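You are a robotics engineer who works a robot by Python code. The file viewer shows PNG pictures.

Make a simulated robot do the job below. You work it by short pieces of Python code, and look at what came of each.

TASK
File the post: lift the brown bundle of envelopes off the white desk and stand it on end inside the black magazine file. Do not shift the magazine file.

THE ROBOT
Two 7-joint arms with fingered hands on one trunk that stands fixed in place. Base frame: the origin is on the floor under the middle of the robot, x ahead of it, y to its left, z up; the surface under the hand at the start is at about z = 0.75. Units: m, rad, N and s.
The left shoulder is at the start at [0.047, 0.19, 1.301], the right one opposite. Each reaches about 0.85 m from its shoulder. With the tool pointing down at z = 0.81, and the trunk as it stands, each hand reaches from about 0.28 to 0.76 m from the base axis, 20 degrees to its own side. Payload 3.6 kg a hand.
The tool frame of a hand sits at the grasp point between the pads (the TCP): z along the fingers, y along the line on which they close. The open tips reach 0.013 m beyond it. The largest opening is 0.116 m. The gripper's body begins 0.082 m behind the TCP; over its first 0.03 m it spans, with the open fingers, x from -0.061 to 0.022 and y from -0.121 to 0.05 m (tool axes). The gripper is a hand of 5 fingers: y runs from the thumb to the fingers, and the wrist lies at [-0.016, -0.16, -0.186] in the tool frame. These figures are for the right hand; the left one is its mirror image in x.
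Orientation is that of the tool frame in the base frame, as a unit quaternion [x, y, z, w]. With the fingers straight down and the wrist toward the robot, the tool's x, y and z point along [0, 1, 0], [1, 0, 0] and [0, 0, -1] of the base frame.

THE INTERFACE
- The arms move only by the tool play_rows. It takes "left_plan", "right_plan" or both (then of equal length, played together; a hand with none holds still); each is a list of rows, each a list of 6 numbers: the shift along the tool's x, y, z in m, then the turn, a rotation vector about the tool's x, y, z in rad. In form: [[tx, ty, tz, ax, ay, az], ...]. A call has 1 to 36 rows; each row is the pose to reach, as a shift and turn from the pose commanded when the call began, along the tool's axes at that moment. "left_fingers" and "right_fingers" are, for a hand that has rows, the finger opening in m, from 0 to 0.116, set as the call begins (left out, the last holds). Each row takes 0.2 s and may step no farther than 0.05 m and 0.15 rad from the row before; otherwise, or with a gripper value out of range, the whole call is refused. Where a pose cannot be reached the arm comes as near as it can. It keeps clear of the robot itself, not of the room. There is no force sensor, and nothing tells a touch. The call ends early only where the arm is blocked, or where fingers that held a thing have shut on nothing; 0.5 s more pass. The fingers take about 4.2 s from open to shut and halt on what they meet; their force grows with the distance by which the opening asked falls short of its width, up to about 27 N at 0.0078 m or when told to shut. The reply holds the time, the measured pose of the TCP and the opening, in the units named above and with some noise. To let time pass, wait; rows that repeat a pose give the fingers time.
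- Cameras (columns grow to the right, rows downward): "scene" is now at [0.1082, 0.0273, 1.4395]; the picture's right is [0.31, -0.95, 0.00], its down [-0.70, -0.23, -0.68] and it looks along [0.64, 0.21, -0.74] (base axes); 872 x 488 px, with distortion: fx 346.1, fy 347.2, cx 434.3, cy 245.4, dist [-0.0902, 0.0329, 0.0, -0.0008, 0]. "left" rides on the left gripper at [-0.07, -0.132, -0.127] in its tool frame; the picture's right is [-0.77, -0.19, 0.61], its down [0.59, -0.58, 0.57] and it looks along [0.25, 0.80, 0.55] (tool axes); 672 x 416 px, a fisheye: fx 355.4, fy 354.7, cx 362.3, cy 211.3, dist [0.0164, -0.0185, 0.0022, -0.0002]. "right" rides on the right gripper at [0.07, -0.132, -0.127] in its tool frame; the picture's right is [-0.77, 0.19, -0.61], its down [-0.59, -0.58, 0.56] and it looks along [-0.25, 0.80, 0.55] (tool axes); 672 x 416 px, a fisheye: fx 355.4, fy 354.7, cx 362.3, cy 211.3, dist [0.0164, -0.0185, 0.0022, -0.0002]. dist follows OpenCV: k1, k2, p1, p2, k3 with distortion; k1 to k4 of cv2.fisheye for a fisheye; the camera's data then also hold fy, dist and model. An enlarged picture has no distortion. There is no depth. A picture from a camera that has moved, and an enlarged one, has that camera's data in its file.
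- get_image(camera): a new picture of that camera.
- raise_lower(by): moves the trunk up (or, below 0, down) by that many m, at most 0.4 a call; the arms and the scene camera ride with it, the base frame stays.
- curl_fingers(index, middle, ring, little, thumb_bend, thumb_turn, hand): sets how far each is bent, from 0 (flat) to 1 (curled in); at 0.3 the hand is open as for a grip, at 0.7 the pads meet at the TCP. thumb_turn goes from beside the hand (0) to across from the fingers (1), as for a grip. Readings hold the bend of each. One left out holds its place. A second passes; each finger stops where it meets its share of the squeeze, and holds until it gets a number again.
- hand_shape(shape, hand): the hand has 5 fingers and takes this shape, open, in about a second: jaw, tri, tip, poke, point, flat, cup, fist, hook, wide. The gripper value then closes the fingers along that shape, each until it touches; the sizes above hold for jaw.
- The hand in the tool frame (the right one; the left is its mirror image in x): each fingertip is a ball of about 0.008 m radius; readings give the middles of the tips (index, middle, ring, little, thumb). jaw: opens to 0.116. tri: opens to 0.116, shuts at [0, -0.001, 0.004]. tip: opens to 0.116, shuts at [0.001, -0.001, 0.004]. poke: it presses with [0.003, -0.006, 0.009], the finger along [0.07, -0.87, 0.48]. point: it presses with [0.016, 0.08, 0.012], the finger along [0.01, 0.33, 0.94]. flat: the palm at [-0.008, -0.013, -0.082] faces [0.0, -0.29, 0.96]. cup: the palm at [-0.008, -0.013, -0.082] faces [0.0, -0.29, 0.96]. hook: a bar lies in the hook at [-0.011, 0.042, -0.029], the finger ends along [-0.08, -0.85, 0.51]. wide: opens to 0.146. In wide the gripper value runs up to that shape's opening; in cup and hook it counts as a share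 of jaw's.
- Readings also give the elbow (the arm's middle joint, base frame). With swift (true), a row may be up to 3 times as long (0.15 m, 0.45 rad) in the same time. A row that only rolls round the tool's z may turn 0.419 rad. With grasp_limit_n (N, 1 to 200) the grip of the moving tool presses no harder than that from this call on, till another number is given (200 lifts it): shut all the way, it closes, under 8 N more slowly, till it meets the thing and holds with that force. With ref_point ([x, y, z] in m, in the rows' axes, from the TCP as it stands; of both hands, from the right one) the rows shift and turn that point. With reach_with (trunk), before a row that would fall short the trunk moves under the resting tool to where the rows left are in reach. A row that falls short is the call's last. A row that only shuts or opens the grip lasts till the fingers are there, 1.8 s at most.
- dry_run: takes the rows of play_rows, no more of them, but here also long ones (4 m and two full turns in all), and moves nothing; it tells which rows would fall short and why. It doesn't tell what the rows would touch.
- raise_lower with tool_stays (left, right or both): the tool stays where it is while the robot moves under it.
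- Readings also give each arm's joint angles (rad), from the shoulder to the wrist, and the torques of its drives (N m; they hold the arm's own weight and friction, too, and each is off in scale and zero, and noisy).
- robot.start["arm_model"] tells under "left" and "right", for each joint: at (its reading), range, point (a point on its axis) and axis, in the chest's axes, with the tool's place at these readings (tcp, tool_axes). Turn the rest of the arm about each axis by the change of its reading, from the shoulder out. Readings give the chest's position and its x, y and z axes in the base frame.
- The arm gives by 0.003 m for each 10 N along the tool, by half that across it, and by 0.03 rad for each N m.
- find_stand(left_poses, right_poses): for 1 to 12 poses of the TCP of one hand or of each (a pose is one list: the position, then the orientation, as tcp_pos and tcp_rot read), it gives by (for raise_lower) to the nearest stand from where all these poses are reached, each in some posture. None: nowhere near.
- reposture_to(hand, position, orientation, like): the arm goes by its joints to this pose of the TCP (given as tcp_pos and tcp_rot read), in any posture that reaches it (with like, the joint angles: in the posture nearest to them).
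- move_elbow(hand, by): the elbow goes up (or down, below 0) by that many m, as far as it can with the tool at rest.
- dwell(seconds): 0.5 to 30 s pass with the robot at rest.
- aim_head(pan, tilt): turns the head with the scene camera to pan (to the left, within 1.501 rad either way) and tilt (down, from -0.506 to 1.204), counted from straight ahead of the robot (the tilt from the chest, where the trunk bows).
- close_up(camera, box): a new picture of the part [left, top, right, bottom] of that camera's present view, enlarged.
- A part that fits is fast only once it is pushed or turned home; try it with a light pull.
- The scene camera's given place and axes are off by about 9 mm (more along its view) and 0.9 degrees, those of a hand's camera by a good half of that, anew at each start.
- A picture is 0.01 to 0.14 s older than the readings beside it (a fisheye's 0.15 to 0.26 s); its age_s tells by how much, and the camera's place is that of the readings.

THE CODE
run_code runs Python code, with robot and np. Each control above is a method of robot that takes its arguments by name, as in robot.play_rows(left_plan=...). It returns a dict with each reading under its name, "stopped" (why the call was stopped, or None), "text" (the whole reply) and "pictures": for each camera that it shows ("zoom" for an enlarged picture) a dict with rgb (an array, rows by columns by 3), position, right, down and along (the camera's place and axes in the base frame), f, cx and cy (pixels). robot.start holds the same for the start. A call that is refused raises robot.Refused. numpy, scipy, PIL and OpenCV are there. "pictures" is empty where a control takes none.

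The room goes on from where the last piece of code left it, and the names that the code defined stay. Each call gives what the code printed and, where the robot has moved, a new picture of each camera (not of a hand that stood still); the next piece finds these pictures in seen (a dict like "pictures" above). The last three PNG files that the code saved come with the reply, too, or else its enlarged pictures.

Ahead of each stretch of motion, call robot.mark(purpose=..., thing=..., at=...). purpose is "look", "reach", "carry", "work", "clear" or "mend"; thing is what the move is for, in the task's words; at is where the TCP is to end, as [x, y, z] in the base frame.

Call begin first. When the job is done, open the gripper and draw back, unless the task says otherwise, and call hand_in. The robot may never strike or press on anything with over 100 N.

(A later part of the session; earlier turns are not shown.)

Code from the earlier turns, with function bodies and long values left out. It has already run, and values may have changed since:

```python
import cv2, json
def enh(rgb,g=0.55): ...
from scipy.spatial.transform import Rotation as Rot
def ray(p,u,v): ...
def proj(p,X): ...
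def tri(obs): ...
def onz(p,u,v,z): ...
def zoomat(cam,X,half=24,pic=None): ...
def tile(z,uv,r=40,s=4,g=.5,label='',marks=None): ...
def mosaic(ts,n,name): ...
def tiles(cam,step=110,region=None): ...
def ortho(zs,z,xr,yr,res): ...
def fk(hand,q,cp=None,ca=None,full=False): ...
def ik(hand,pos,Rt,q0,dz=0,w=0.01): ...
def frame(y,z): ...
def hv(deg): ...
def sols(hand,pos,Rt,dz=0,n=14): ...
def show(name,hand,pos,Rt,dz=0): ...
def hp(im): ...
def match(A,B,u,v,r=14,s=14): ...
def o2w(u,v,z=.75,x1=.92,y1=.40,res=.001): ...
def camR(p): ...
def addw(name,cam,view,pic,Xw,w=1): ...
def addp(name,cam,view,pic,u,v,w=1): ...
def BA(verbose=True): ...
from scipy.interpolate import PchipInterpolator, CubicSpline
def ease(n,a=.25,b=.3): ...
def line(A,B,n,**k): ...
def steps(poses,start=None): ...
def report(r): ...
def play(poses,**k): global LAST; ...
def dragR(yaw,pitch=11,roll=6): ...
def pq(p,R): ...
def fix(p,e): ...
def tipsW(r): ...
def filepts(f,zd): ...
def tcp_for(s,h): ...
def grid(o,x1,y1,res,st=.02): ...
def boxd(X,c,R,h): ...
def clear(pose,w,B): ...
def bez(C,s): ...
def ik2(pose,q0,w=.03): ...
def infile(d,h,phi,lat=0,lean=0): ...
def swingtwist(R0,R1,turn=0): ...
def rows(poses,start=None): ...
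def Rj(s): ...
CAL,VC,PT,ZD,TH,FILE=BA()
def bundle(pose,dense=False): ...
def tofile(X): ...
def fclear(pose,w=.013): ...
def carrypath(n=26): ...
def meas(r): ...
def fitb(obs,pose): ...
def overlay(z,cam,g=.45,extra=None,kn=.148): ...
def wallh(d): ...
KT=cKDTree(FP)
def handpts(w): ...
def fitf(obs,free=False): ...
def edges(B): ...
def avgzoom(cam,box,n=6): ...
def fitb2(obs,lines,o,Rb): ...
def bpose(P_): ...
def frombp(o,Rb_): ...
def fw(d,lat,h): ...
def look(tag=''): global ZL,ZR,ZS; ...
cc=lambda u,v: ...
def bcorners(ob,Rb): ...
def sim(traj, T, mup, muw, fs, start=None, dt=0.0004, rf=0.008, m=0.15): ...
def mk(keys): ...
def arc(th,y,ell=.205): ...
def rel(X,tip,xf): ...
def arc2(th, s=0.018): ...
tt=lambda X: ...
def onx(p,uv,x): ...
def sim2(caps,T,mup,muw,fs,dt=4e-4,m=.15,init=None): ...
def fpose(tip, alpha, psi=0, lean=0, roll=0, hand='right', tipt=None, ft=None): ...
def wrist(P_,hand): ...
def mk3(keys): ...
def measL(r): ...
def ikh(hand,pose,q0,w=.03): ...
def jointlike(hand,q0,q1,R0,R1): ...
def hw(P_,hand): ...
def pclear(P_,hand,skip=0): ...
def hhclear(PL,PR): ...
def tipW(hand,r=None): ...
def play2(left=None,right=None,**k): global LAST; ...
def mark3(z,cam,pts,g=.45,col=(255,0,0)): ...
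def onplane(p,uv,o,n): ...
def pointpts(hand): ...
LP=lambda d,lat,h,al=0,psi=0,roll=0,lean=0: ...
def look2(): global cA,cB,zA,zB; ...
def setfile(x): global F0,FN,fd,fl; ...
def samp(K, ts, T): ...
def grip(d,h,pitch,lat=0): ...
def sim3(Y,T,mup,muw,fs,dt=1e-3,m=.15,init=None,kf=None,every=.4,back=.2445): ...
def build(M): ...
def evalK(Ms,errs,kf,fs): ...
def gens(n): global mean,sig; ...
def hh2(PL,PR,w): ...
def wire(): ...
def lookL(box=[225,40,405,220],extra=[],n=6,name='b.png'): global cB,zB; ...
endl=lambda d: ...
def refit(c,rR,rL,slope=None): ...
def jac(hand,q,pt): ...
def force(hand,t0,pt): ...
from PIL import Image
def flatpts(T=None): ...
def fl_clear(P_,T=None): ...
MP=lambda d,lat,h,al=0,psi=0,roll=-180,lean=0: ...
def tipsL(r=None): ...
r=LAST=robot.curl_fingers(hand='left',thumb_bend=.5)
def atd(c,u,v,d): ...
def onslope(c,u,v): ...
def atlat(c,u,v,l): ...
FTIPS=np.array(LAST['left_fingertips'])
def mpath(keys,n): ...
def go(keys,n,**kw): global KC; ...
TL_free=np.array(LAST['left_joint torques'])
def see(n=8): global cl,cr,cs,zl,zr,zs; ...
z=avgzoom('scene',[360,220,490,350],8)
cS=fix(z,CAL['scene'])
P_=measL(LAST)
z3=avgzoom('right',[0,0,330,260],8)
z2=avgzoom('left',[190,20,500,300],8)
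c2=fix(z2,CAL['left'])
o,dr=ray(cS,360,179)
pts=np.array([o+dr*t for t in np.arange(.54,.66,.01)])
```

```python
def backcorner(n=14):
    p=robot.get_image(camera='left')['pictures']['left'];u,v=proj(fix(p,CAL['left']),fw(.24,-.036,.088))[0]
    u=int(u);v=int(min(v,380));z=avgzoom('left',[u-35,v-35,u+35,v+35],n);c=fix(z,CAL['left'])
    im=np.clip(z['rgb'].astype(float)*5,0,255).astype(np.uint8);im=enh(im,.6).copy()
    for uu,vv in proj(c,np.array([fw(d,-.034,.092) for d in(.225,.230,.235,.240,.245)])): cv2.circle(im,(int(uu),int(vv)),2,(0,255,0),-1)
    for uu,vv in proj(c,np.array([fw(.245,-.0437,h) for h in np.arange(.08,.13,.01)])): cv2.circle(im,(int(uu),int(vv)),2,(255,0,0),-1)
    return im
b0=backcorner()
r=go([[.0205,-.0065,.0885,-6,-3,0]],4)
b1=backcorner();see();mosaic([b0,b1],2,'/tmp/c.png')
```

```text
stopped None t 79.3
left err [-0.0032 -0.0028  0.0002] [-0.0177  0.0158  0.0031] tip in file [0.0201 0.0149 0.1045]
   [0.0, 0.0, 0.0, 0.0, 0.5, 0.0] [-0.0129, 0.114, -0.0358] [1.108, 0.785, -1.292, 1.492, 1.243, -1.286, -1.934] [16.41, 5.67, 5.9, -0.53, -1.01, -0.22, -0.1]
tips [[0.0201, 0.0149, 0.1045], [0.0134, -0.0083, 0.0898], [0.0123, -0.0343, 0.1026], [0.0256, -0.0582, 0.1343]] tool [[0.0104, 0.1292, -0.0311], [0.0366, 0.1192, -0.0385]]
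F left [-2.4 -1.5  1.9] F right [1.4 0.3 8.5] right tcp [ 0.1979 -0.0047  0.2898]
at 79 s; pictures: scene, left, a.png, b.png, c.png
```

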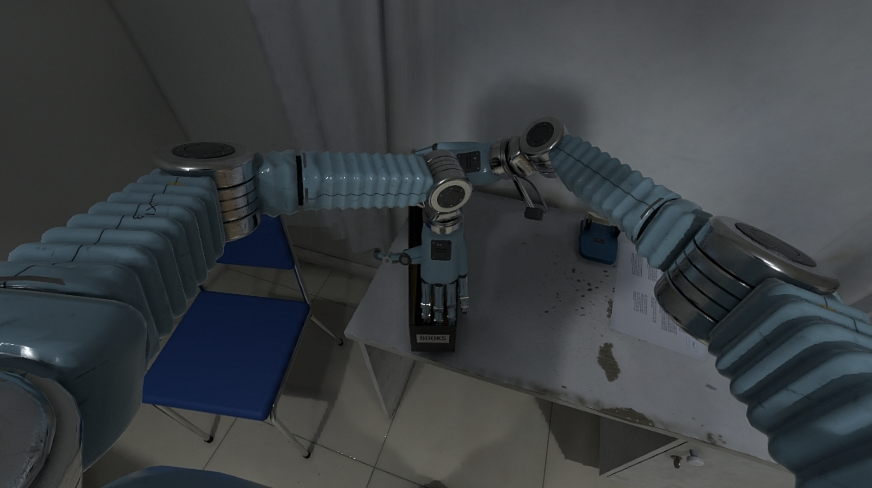

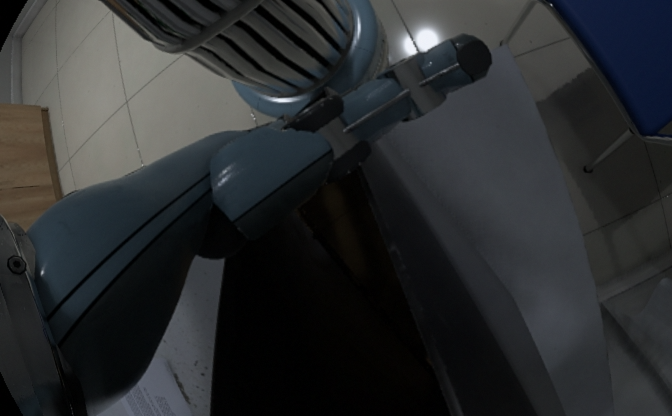

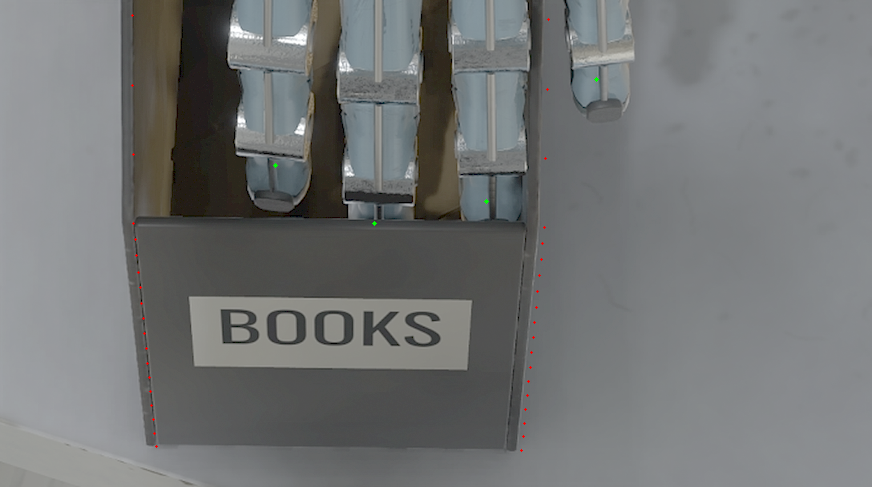

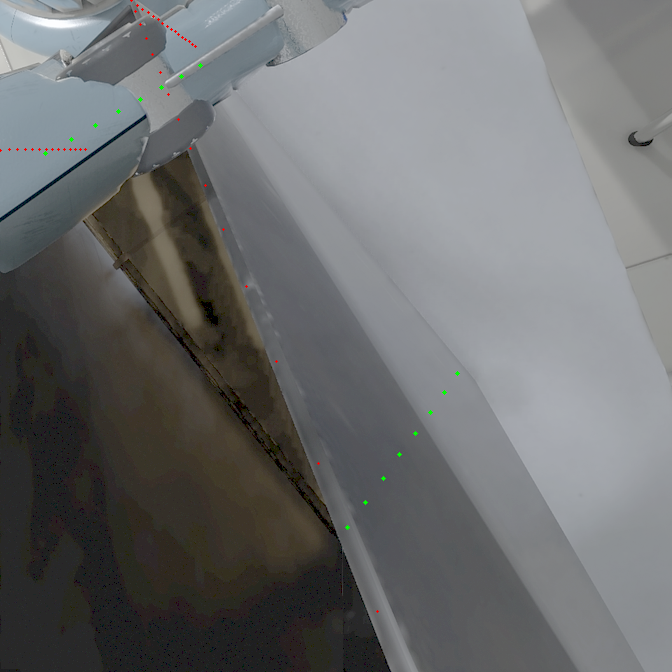

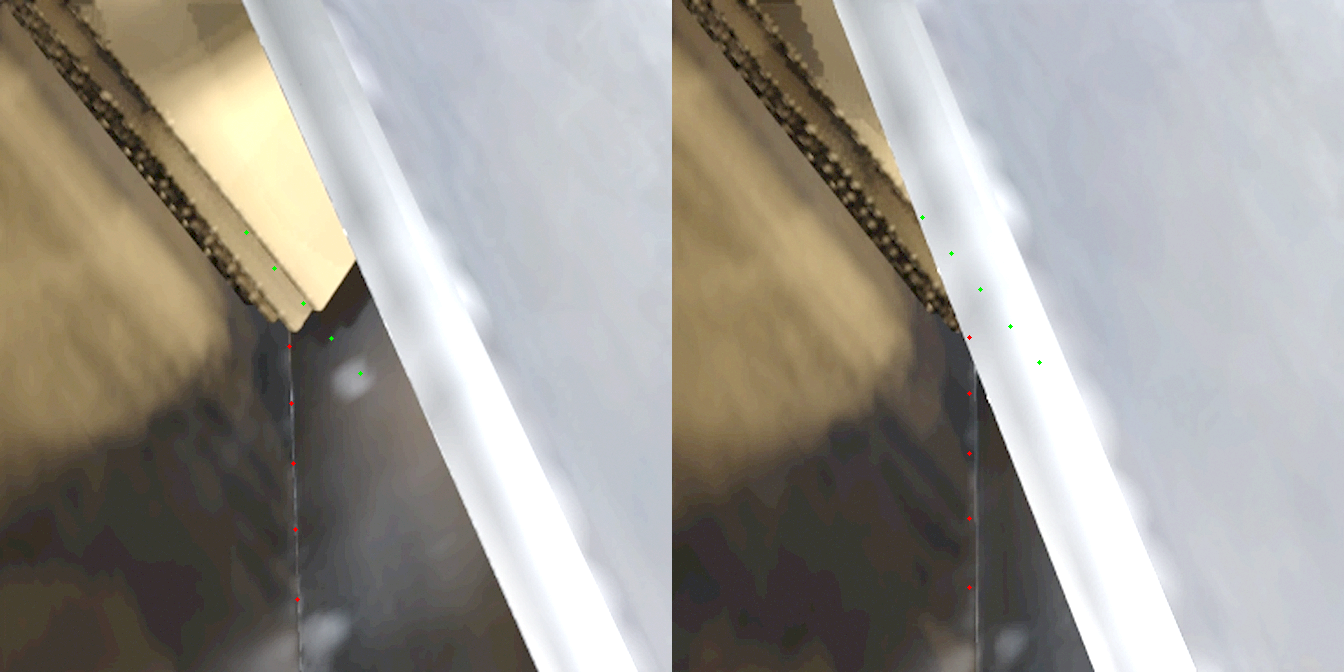

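```python
def refs(n=14):
    a=avgzoom('scene',[405,305,445,330],n);b=avgzoom('right',[0,95,60,140],n)
    f=lambda z,k:enh(np.clip(z['rgb'].astype(float)*k,0,255).astype(np.uint8),.55)
    return np.hstack([cv2.resize(f(a,4),(1072,600)),cv2.resize(f(b,4),(600,600))])
ref0=refs();Image.fromarray(ref0).save('/tmp/a.png')
print(LAST['left_joint torques'],TL_free)
```

```text
[16.41, 5.67, 5.9, -0.53, -1.01, -0.22, -0.1] [16.06  4.41  6.97  1.05 -0.08 -0.04  0.  ]
at 79 s; pictures: a.png
```

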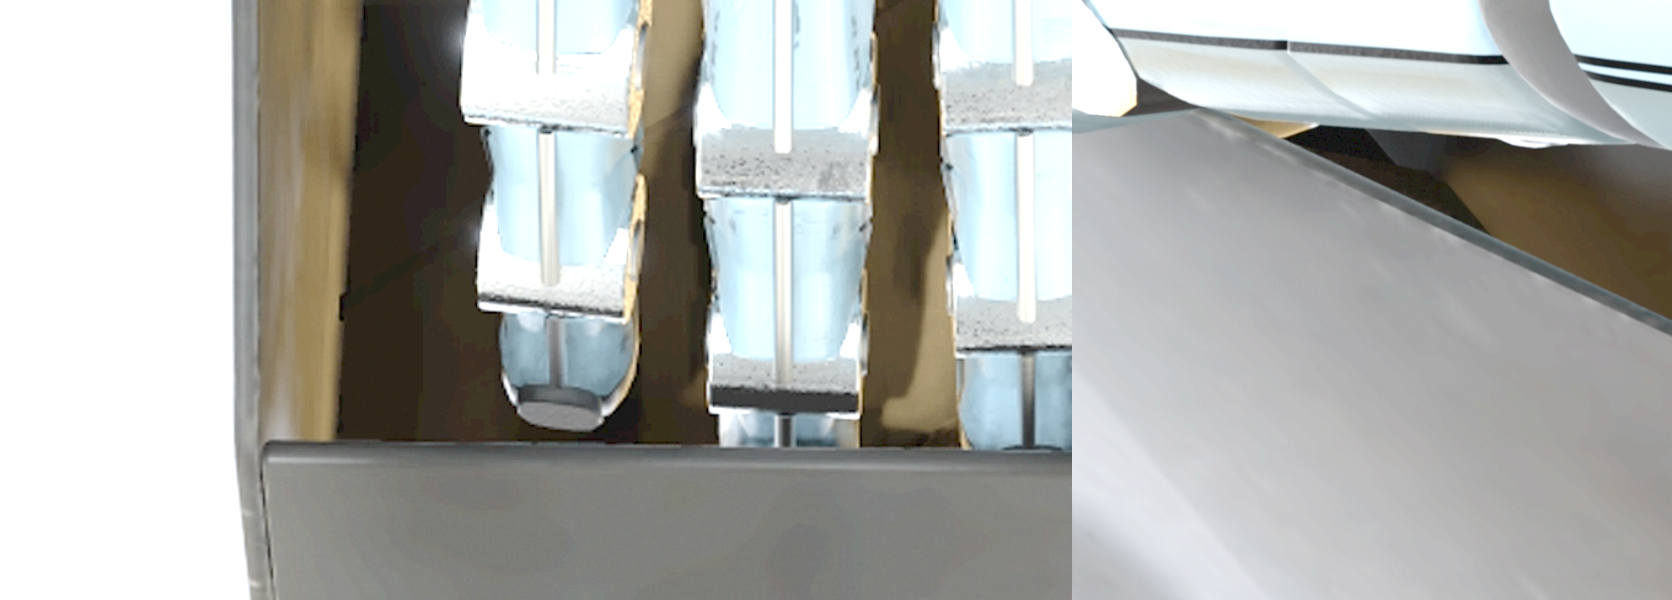

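```python
r=go([[.030,-.0062,.0893,-2.5,-3,0]],5)
ref1=refs();Image.fromarray(np.vstack([ref0,ref1])).save('/tmp/a.png')
```

```text
stopped None t 80.7
left err [-0.0019 -0.0035 -0.0002] [-0.0151  0.0192  0.0005] tip in file [0.0295 0.0147 0.1052]
   [0.0, 0.0, 0.0, 0.0, 0.5, 0.0] [-0.0129, 0.114, -0.0358] [1.11, 0.803, -1.299, 1.543, 1.182, -1.272, -1.885] [16.37, 5.45, 5.49, -0.24, -0.85, -0.33, -0.15]
tips [[0.0295, 0.0147, 0.1052], [0.0237, -0.0085, 0.0902], [0.0217, -0.0355, 0.104], [0.0332, -0.0585, 0.1353]] tool [[0.0104, 0.1292, -0.0311], [0.0376, 0.1183, -0.0392]]
F left [-1.9 -1.6  2.1] F right [2.2 1.6 7.5] right tcp [ 0.1979 -0.0047  0.2898]
at 81 s; pictures: scene, left, a.png
```

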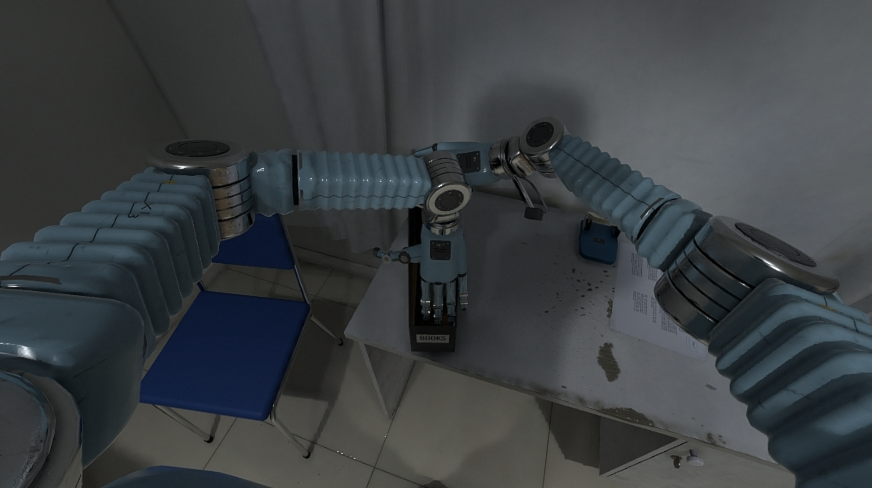

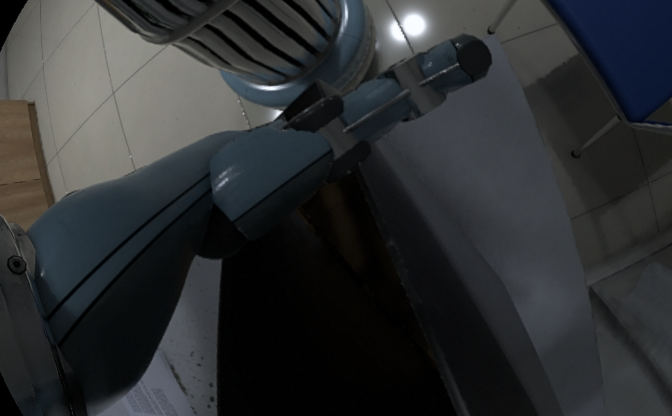

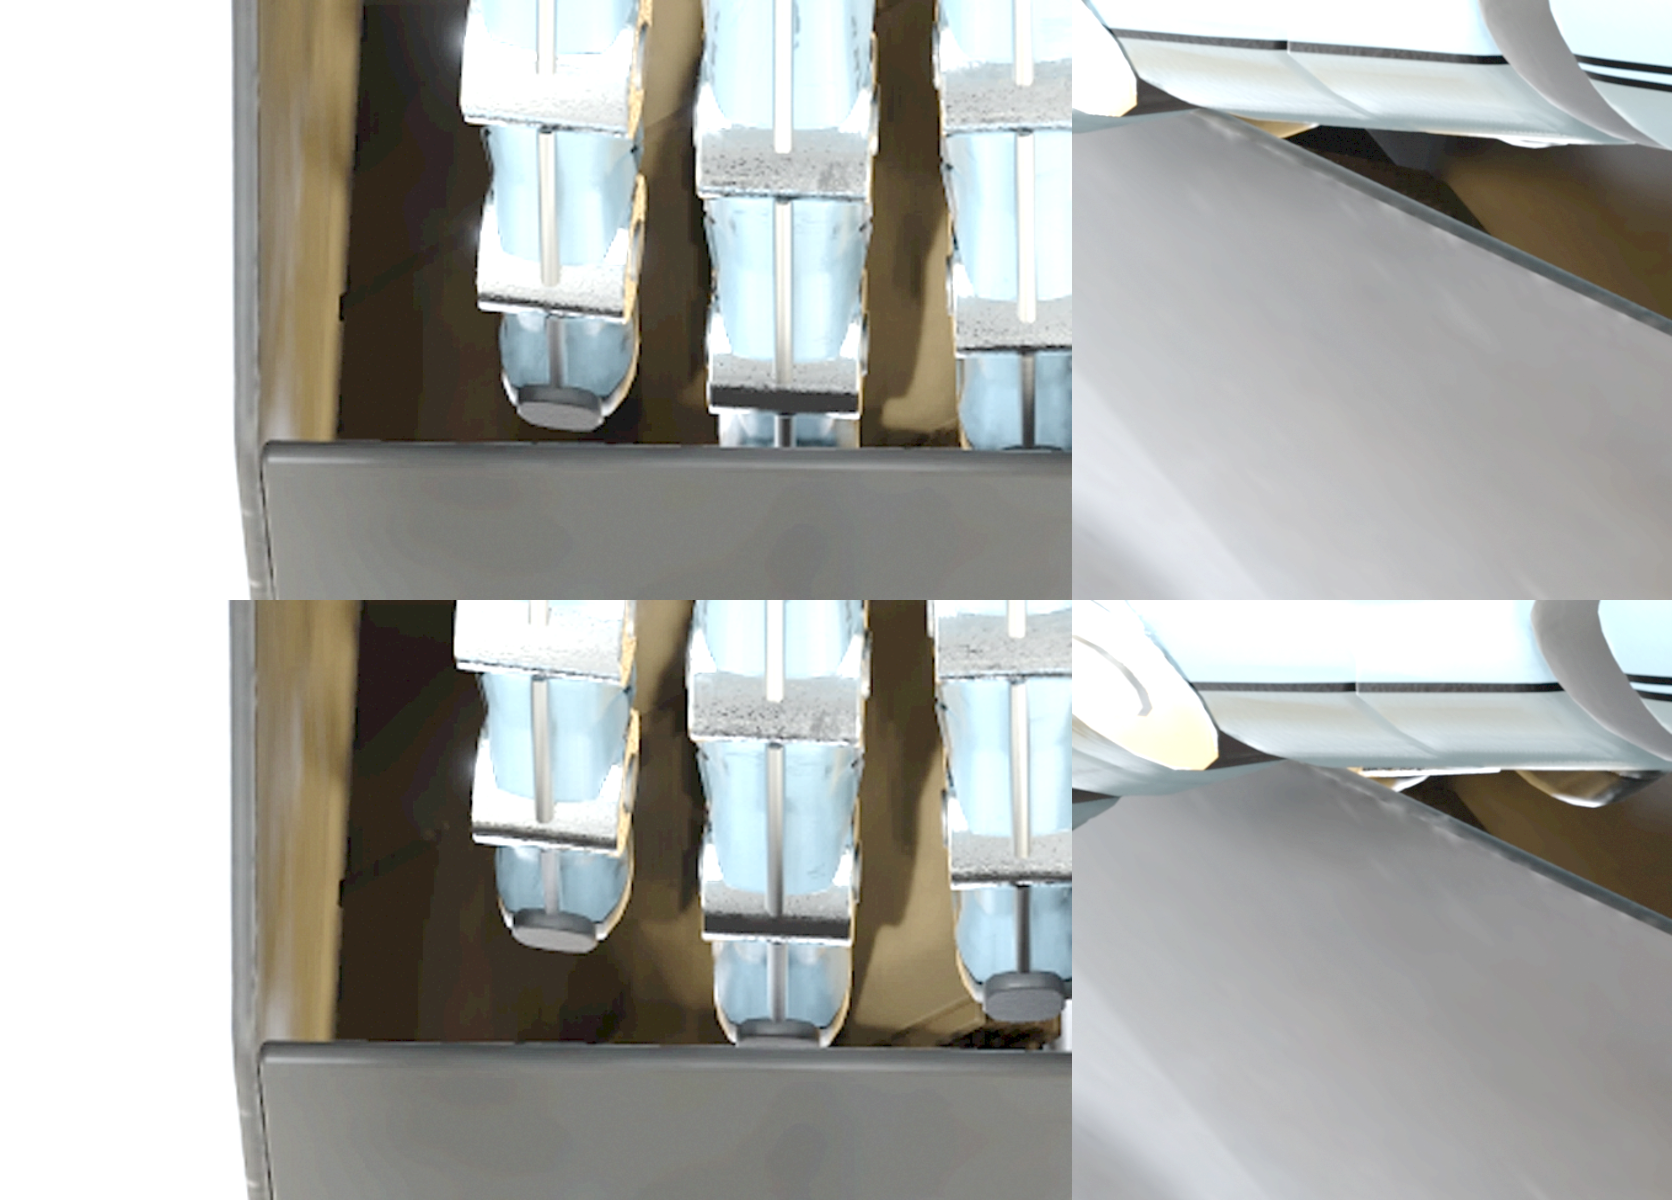

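```python
r=go([[.023,-.007,.095,-4,-3,0],[.012,-.0065,.094,-6,-3,0],[.0105,-.0065,.088,-6,-3,0]],6)
for h in (.085,.082):
    F=force('left',TL_free,FTIPS[2])[0]
    if F[2]>5.5 or r['stopped']: break
    r=go([[.0105,-.0065,h,-6,-3,0]],1)
ref2=refs();Image.fromarray(np.vstack([ref1,ref2])).save('/tmp/a.png')
```

```text
stopped None t 82.3
left err [-0.0012 -0.0012 -0.0001] [0.0027 0.0056 0.0032] tip in file [0.0136 0.017  0.1024]
   [0.0, 0.01, 0.0, 0.0, 0.5, 0.0] [-0.0129, 0.114, -0.0358] [1.103, 0.792, -1.3, 1.536, 1.21, -1.297, -1.888] [15.81, 3.43, 6.08, 1.57, 0.61, -0.17, 0.0]
tips [[0.0136, 0.017, 0.1024], [0.0102, -0.0068, 0.0883], [0.0091, -0.0303, 0.0995], [0.0187, -0.0566, 0.1311]] tool [[0.0111, 0.1266, -0.0293], [0.0346, 0.1175, -0.0359]]
F left [ 2.2  0.1 -0. ] F right [0.1 0.3 8.6] right tcp [ 0.1978 -0.0047  0.2897]
stopped None t 82.8
left err [ 0.0001 -0.0024 -0.0011] [0.0027 0.0056 0.0032] tip in file [0.0145 0.0155 0.0984]
   [0.0, 0.01, 0.0, 0.0, 0.5, 0.0] [-0.0129, 0.114, -0.0358] [1.1, 0.785, -1.304, 1.529, 1.206, -1.292, -1.89] [16.03, 3.56, 5.87, 1.87, 0.58, -0.08, 0.05]
tips [[0.0145, 0.0155, 0.0984], [0.011, -0.0083, 0.0843], [0.01, -0.0319, 0.0955], [0.0196, -0.0582, 0.1271]] tool [[0.0111, 0.1266, -0.0293], [0.0346, 0.1175, -0.0359]]
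F left [2.1 0.4 0.1] F right [-0.9  0.1  8.9] right tcp [ 0.1979 -0.0046  0.2897]
stopped None t 83.3
left err [ 0.0003 -0.0014 -0.0001] [0.003  0.0031 0.003 ] tip in file [0.0151 0.0163 0.0962]
   [0.0, 0.01, 0.0, 0.0, 0.5, 0.0] [-0.0129, 0.114, -0.0358] [1.096, 0.784, -1.306, 1.524, 1.203, -1.288, -1.892] [15.0, 3.9, 5.92, 1.66, 0.54, -0.14, -0.01]
tips [[0.0151, 0.0163, 0.0962], [0.0111, -0.0081, 0.0814], [0.0106, -0.031, 0.0932], [0.0201, -0.0573, 0.1249]] tool [[0.0118, 0.1275, -0.0294], [0.0346, 0.1175, -0.0359]]
F left [2.1 0.1 1.2] F right [-0.7  0.2  8.6] right tcp [ 0.1978 -0.0047  0.2897]
at 83 s; pictures: scene, left, a.png
```

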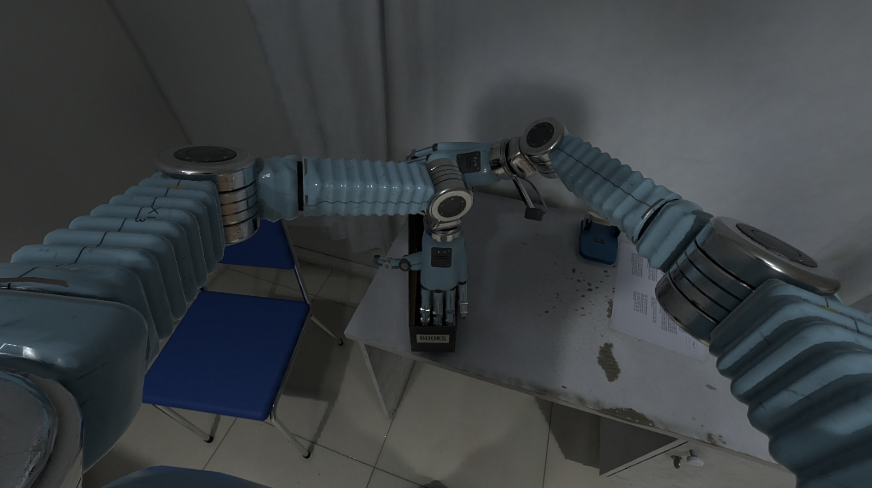

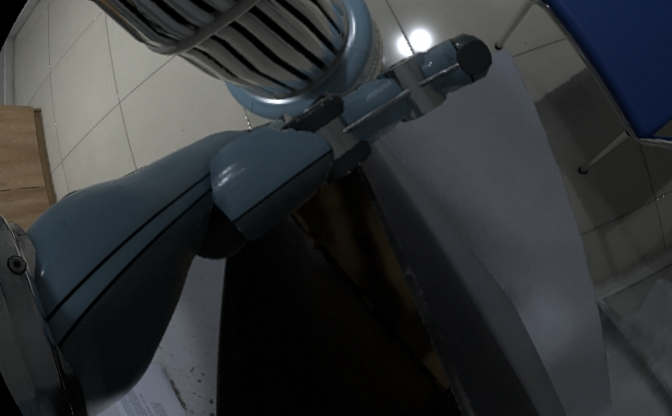

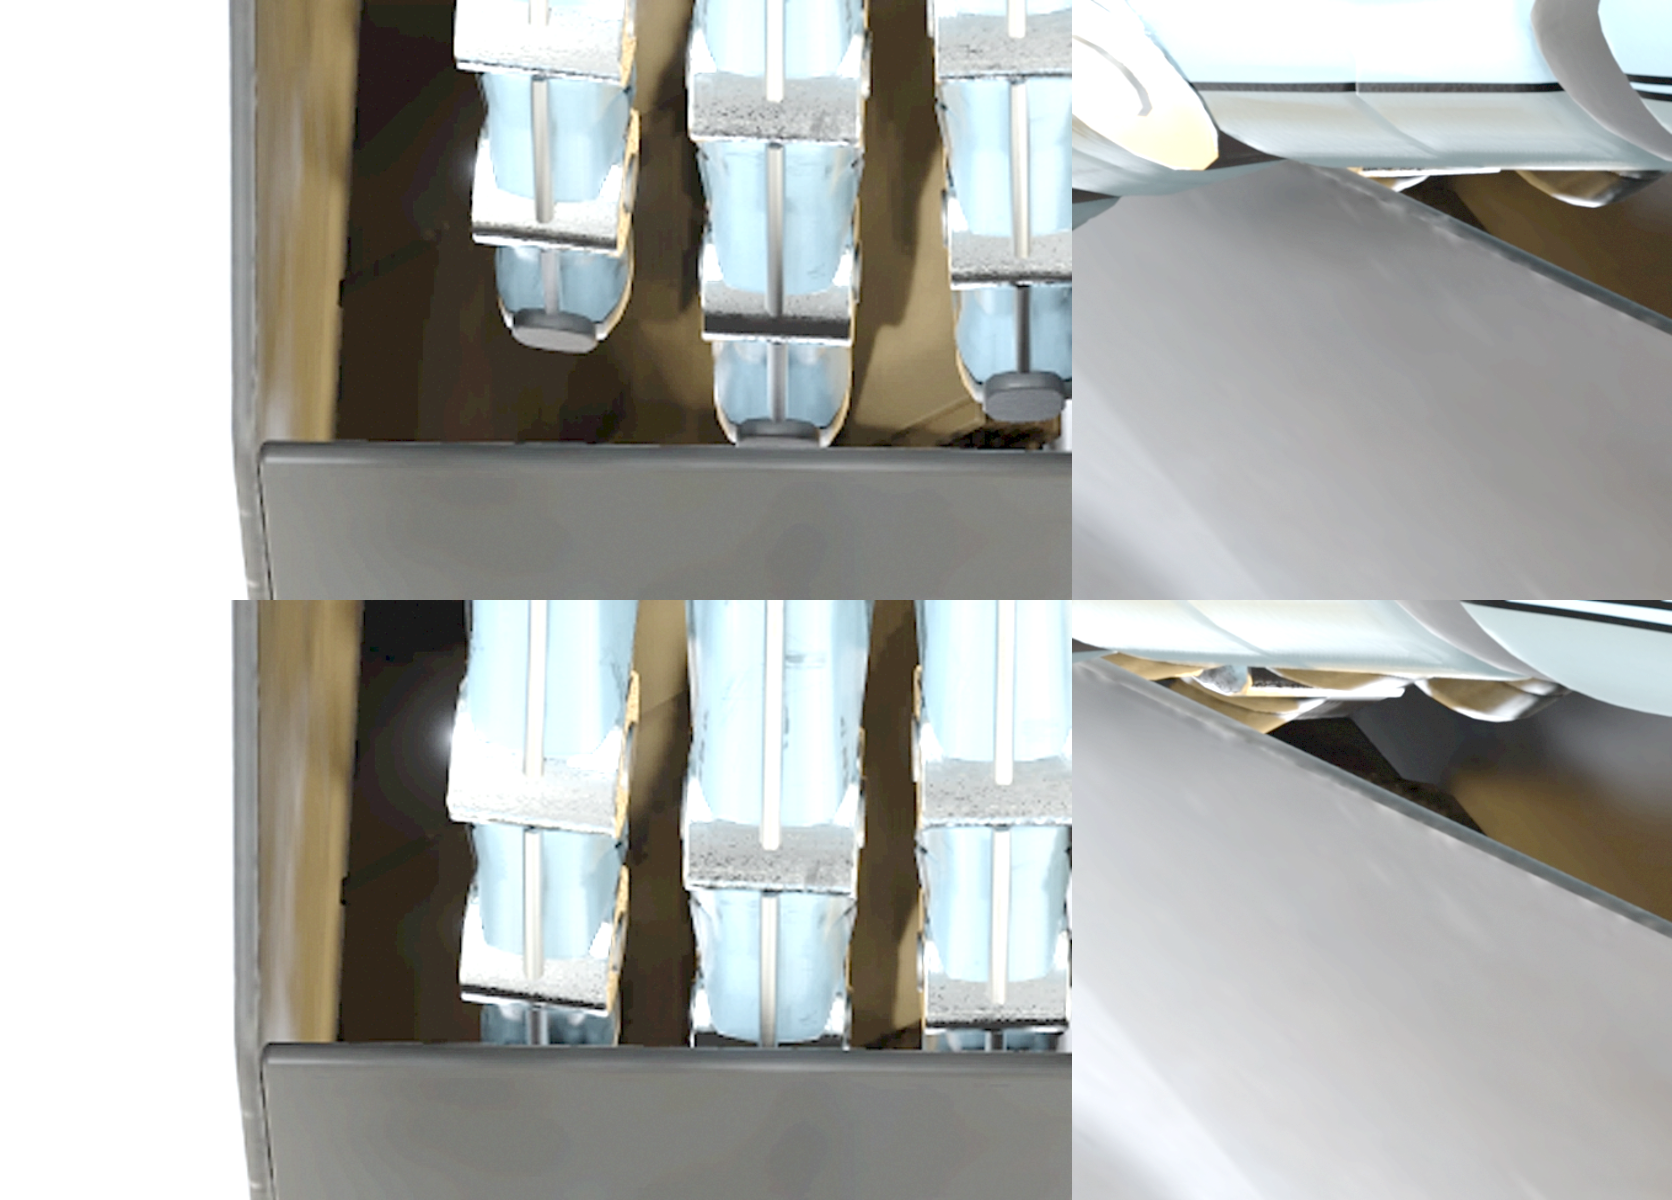

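```python
r=go([[.0125,-.007,.0795,-6,-3,0],[.025,-.007,.079,-2.5,-3,0]],5)
ref3=refs();Image.fromarray(np.vstack([ref2,ref3])).save('/tmp/a.png')
```

```text
stopped None t 84.6
left err [-0.0035 -0.0018 -0.0008] [-0.0069  0.0164 -0.0052] tip in file [0.024 0.017 0.094]
   [0.0, 0.0, 0.0, 0.0, 0.5, 0.0] [-0.0129, 0.114, -0.0358] [1.093, 0.794, -1.311, 1.552, 1.15, -1.265, -1.866] [18.96, 5.74, 7.54, -0.48, -1.11, 0.13, -0.01]
tips [[0.024, 0.017, 0.094], [0.0178, -0.0078, 0.0802], [0.0165, -0.0314, 0.0914], [0.0271, -0.0564, 0.1235]] tool [[0.0122, 0.1282, -0.0321], [0.0358, 0.1188, -0.0382]]
F left [-3.6 -0.3 -1.9] F right [2.6 1.  7.7] right tcp [ 0.1981 -0.0046  0.2898]
at 85 s; pictures: scene, left, a.png
```

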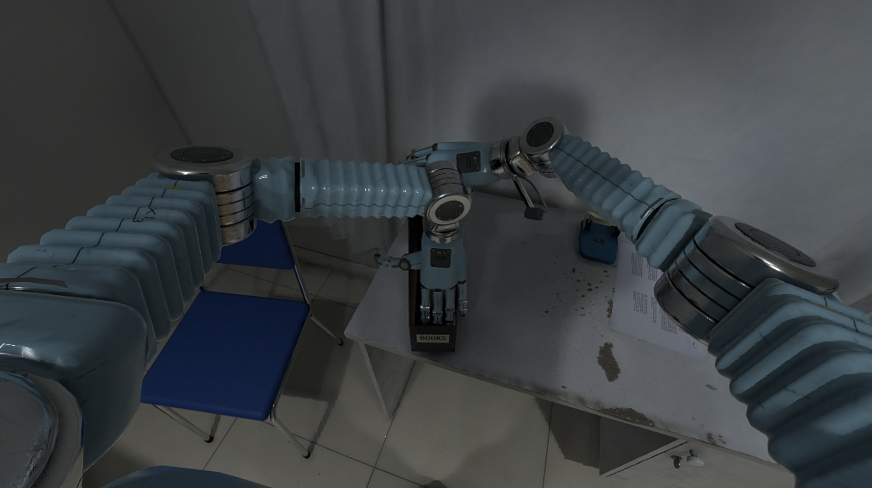

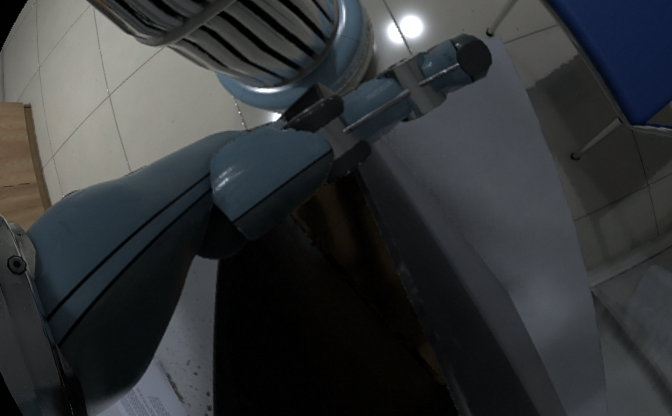

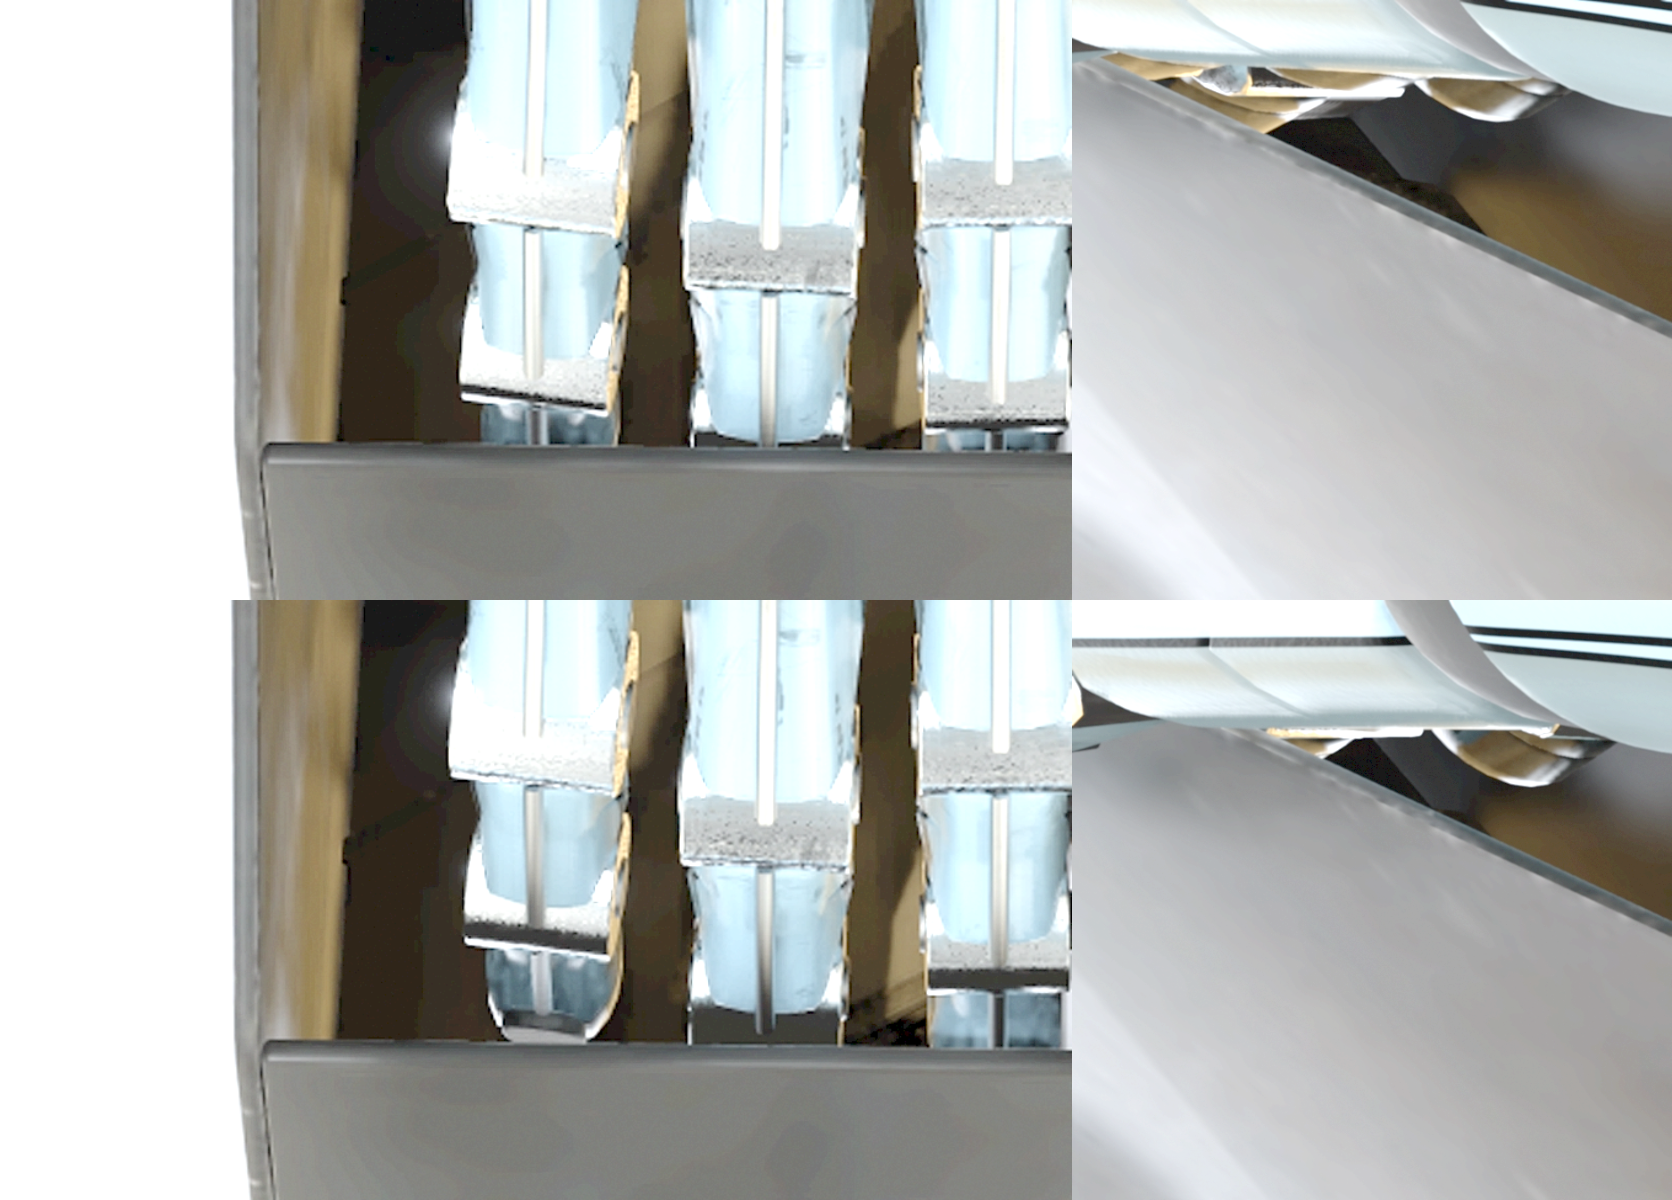

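```python
import time
def cr(a,b): return np.stack([a[...,1]*b[...,2]-a[...,2]*b[...,1],a[...,2]*b[...,0]-a[...,0]*b[...,2],a[...,0]*b[...,1]-a[...,1]*b[...,0]],-1)
HS=np.array([.111,.0565,.0065]);CN=np.array([[i,j,k] for i in(-1,1) for j in(-1,1) for k in(-1,1)])*HS
OFFS=np.array([[0,0,0],[.0015,-.0247,.012],[.0022,.0245,.0143]])
def sim4(K,ts,T,par,dt=1e-3,init=None,every=.4):
    # K keys x n x (d,lat,h,al,psi,lean) of the commanded middle tip; par n x (mup,muw,m,kscale)
    n=len(par);mup,muw,m,ks=par.T;hs=HS;I=m[:,None]/3*np.array([hs[1]**2+hs[2]**2,hs[0]**2+hs[2]**2,hs[0]**2+hs[1]**2])
    tt=np.linspace(0,T,int(T/.05)+1);Z=PchipInterpolator(ts,K,axis=0)(np.minimum(tt,ts[-1]))
    RH=Rot.from_euler('ZYX',(Z[...,[4,3,5]]*[1,-1,1]).reshape(-1,3),degrees=True).as_matrix().reshape(len(tt),n,3,3)
    org=np.r_[OFFS,OFFS+[-.0027,0,.026]];dirs=np.array([[.1,0,-.995]]*3+[[0,0,-1]]*3);own=[0,1,2,0,1,2]
    Y=np.concatenate([Z[:,:,None,:3]+org@RH.transpose(0,1,3,2),dirs@RH.transpose(0,1,3,2)],-1)
    be=np.radians(46.0);Lx=np.array([0,np.cos(be),-np.sin(be)]);R=np.stack([[-1,0,0],Lx,np.cross([-1,0,0],Lx)],1);p=[.2445-.111,0,.0482]
    if init is not None: p,R=init
    R=np.broadcast_to(R,(n,3,3)).astype(float).copy();p=np.broadcast_to(p,(n,3)).astype(float).copy();v=np.zeros((n,3));w=np.zeros((n,3))
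    nf=6;nc=9;FX=np.array([[.148,-.046,.309,.6,0,.8],[.148,.046,.309,.6,0,.8],[0,.046,.112,0,1,0]]);Ls=np.r_[[.026]*3,[.09]*3,.247,.247,.092]
    rad=np.r_[[.008]*6,[.002]*3];mu=np.c_[np.tile(mup[:,None],3),np.tile(muw[:,None],6)]
    KW=ks[:,None]*np.array([500,500,2000.]);KF=ks[:,None,None]*np.array([750,1000,5000.]);de=np.zeros((n,3));dv=np.zeros((n,3));fe=np.zeros((n,3,3));fv=np.zeros((n,3,3))
    k=3500.;c=2.2;S_=np.zeros((n,8,3,3));Sf=np.zeros((n,nc,3));log=[];mx=np.zeros(n);my=np.zeros(n);tc=np.tile([0]*6+[.22,.22,.05],(n,1));Mk=1-np.eye(3)
    lo=np.array([.002,-.044,.003]);hi=np.array([.2445,.044,9]);A=np.zeros((n,nc,6));dA=np.zeros((n,nc,6));N_=int(T/dt);ds=T/(len(Y)-1);mr=np.zeros(n);A[:,nf:]=FX
    for it in range(N_):
        t=it*dt;Rt=R.transpose(0,2,1);r=CN@Rt;X=p[:,None]+r;V=v[:,None]+cr(w[:,None],r)
        e=np.clip(X,lo,hi)-X;sg=np.sign(e);pen=np.abs(e);pen[...,0]*=(X[...,2]<.112)|(e[...,0]<0);pen[...,1]*=X[...,2]<.111+1.338*X[...,0];act=(pen>0)&(pen<.006)
        fn=np.maximum(0,k*pen-c*V*sg)*act;Vt=V[:,:,None]*Mk
        S_=(S_+Vt*dt)*act[...,None];ft=-k*S_-c*.3*Vt;s=np.minimum(1,muw[:,None,None]*fn/(np.sqrt((ft*ft).sum(-1))+1e-12))[...,None];S_*=s
        Fc=fn*sg+(ft*s).sum(2);F=Fc.sum(1);M=cr(r,Fc).sum(1)
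        i=int(t/ds);u=t/ds-i;A[:,:nf]=Y[i]*(1-u)+Y[i+1]*u;dA[:,:nf]=(Y[i+1]-Y[i])/ds;A[:,:nf,:3]+=de[:,None]+fe[:,own];dA[:,:nf,:3]+=dv[:,None]+fv[:,own]
        a=(A[...,:3]-p[:,None])@R;b=A[...,3:]@R
        for _ in range(2):
            q=a-tc[...,None]*b;tc=np.clip(tc+1.5*((q-np.clip(q,-hs,hs))*b).sum(-1),0,Ls)
        q=a-tc[...,None]*b;qv=dA[...,:3]-tc[...,None]*dA[...,3:];cp=np.clip(q,-hs,hs);e=cp-q;d_=np.sqrt((e*e).sum(-1))+1e-9;nn=(e/d_[...,None])@Rt;rc=cp@Rt
        vr=v[:,None]+cr(w[:,None],rc)-qv;vn=(vr*nn).sum(2);a_=d_<rad;f=np.maximum(0,k*(rad-d_)-c*vn)*a_;vt=vr-vn[...,None]*nn
        Sf=(Sf-nn*(Sf*nn).sum(2)[...,None]+vt*dt)*a_[...,None];ft=-3000*Sf-1.*vt;s=np.minimum(1,mu*f/(np.sqrt((ft*ft).sum(-1))+1e-12))[...,None];Sf*=s
        Fg=f[...,None]*nn+ft*s;F=F+Fg.sum(1);M+=cr(rc,Fg).sum(1);F[:,2]-=m*9.81;Ff=-(Fg[:,:3]+Fg[:,3:6]);Fh=Ff.sum(1);mx=np.maximum(mx,np.linalg.norm(Fh,axis=1));my=np.maximum(my,np.abs(Fh[:,1]))
        g=A[:,3:6];ca=-g[...,5]/np.hypot(g[...,3],g[...,5]);dr_=g[...,0]+(.113-g[...,2])*g[...,3]/np.minimum(g[...,5],-.05)+.1*np.maximum(0,g[...,2]-.113);fr=k*np.maximum(0,.009-(dr_-.002)*ca)*(A[:,:3,2]<.116);mr=np.maximum(mr,fr.sum(1));Ff[...,0]+=fr
        Fs=KF*fe+6*fv;fv+=(Ff-Fs)/.02*dt;fe+=fv*dt;dv+=(Fs.sum(1)-KW*de-20*dv)/.15*dt;de+=dv*dt
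        v=np.clip(v+F/m[:,None]*dt,-2,2);wb=(w[:,None]@R)[:,0];wb=np.clip(wb+((M[:,None]@R)[:,0]-cr(wb,I*wb))/I*dt,-30,30);w=(wb[:,None]@Rt)[:,0]
        p+=v*dt;R=Rot.from_rotvec(w*dt).as_matrix()@R
        if it%int(round(every/dt))==0 or it==N_-1: log.append(dict(t=t,th=np.degrees(np.arctan2(R[:,2,0],-R[:,0,0])),X=X.copy(),a=a[:,:2].copy(),F=-Fh,f=f.copy(),p=p.copy(),R=R.copy(),tip=A[:,0,:3].copy()))
    return log,mx,my,mr
def nominal(h0,th,over):
    # material point on the end face, bundle turned about the lateral axis
    t=np.radians(th);u=np.array([-np.cos(t),np.sin(t)]);nn=np.array([np.sin(t),np.cos(t)])
    b=np.array([.2445-.0905*np.sin(t),.003]);P=b+u*(.23-over)+nn*(h0-.003-.008*t*.6+.002*(th>0));return P
THS=[0,0,10,20,30,40,50,60,68];ts4=np.array([0,.6,1.1,1.55,2,2.45,2.9,3.35,3.8])
def keys(h0,over,als=(0,3,4,5,10,15,20,25,28),psi=-3):
    return np.array([[nominal(h0,th,over*(i>0))[0],-.0075,nominal(h0,th,over*(i>0))[1],als[i],psi,0] for i,th in enumerate(THS)])
PAR=np.array([[a,b,.15,1] for a,b in[(.5,.3),(.7,.3),(.7,.5),(1,.3),(1,.5),(1.2,.6)]])
cases=[(h0,ov) for h0 in(.075,.068,.062,.057,.052) for ov in(.012,.018,.024)]
K=np.repeat(np.stack([keys(*c) for c in cases],1),len(PAR),1);t0=time.time()
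log,mx,my,mr=sim4(K,ts4,4.,np.tile(PAR,(len(cases),1)));print(time.time()-t0)
for i,c in enumerate(cases):
    s=slice(i*6,i*6+6);print(c,log[-1]['th'][s].round(),np.max([l['th'][s] for l in log],0).round(),mx[s].round(1),my[s].round(1))
```

```text
3.590022325515747
(0.075, 0.012) [ 0. -0. 64. 62. 64. 63.] [27. 29. 64. 62. 64. 63.] [3.3 3.3 3.4 3.4 3.4 5.2] [0.3 0.2 0.2 0.2 0.2 0.2]
(0.075, 0.018) [63. 63. 62. 63. 62. 61.] [63. 63. 62. 63. 62. 61.] [5.3 5.3 5.8 5.3 5.8 9.7] [0.3 0.3 0.3 0.4 0.3 0.3]
(0.075, 0.024) [61. 61. 59. 61. 59. 58.] [61. 61. 59. 61. 59. 58.] [ 9.4  9.4 10.1  9.4 10.  14.1] [0.6 0.6 0.3 0.6 0.3 0.3]
(0.068, 0.012) [-0. 66. 66. 66. 66. 64.] [25. 66. 66. 66. 66. 64.] [ 4.8  7.4 10.5  7.4 10.5 13.4] [0.3 0.5 1.1 0.5 1.1 1.6]
(0.068, 0.018) [63. 63. 61. 63. 61. 61.] [63. 63. 61. 63. 61. 61.] [11.4 11.4 11.9 11.4 11.9 14.8] [0.7 0.7 1.3 0.7 1.3 1.8]
(0.068, 0.024) [60. 60. 58. 60. 58. 58.] [60. 60. 58. 60. 58. 58.] [15.  15.  15.9 15.  15.9 17.6] [0.8 0.8 1.5 0.8 1.5 2. ]
(0.062, 0.012) [66. 66. 65. 66. 65. 63.] [66. 66. 65. 66. 65. 63.] [ 7.2  7.2 11.3  7.2 11.3 13.6] [0.5 0.5 1.1 0.5 1.1 1.6]
(0.062, 0.018) [63. 63. 62. 63. 62. 62.] [63. 63. 62. 63. 62. 62.] [11.  11.  15.7 11.  15.4 15.5] [0.7 0.7 1.6 0.7 1.6 2. ]
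(0.062, 0.024) [60. 60. 58. 60. 58. 59.] [60. 60. 58. 60. 58. 59.] [14.5 14.5 15.3 14.5 15.3 18.5] [0.8 0.9 1.7 0.9 1.7 2.2]
(0.057, 0.012) [65. 65. 64. 65. 64. 62.] [65. 65. 64. 65. 64. 62.] [ 7.1  7.1 11.8  7.1 11.8 13.6] [0.5 0.5 1.2 0.5 1.2 1.7]
(0.057, 0.018) [63. 63. 60. 63. 61. 58.] [63. 63. 60. 63. 61. 58.] [10.8 10.7 16.1 10.7 16.  17.2] [0.8 0.8 1.8 0.8 1.8 2.4]
(0.057, 0.024) [60. 60. 57. 60. 57. 55.] [60. 60. 57. 60. 57. 55.] [14.1 14.1 19.4 14.1 19.4 20.2] [1.1 1.1 2.5 1.1 2.5 3.2]
(0.052, 0.012) [65. 65. 63. 65. 63. 62.] [65. 65. 63. 65. 63. 62.] [ 7.3  7.3 12.1  7.4 12.1 13.4] [0.5 0.5 1.3 0.5 1.3 1.7]
(0.052, 0.018) [63. 63. 60. 63. 60. 58.] [63. 63. 60. 63. 60. 58.] [10.4 10.4 16.  10.4 16.  16.9] [0.8 0.8 1.9 0.8 1.9 2.4]
(0.052, 0.024) [60. 60. 56. 60. 56. 54.] [60. 60. 56. 60. 56. 54.] [13.7 13.6 19.1 13.6 19.  19.7] [1.1 1.1 2.6 1.1 2.6 3.2]
at 85 s; pictures: none, as the robot has not moved
```

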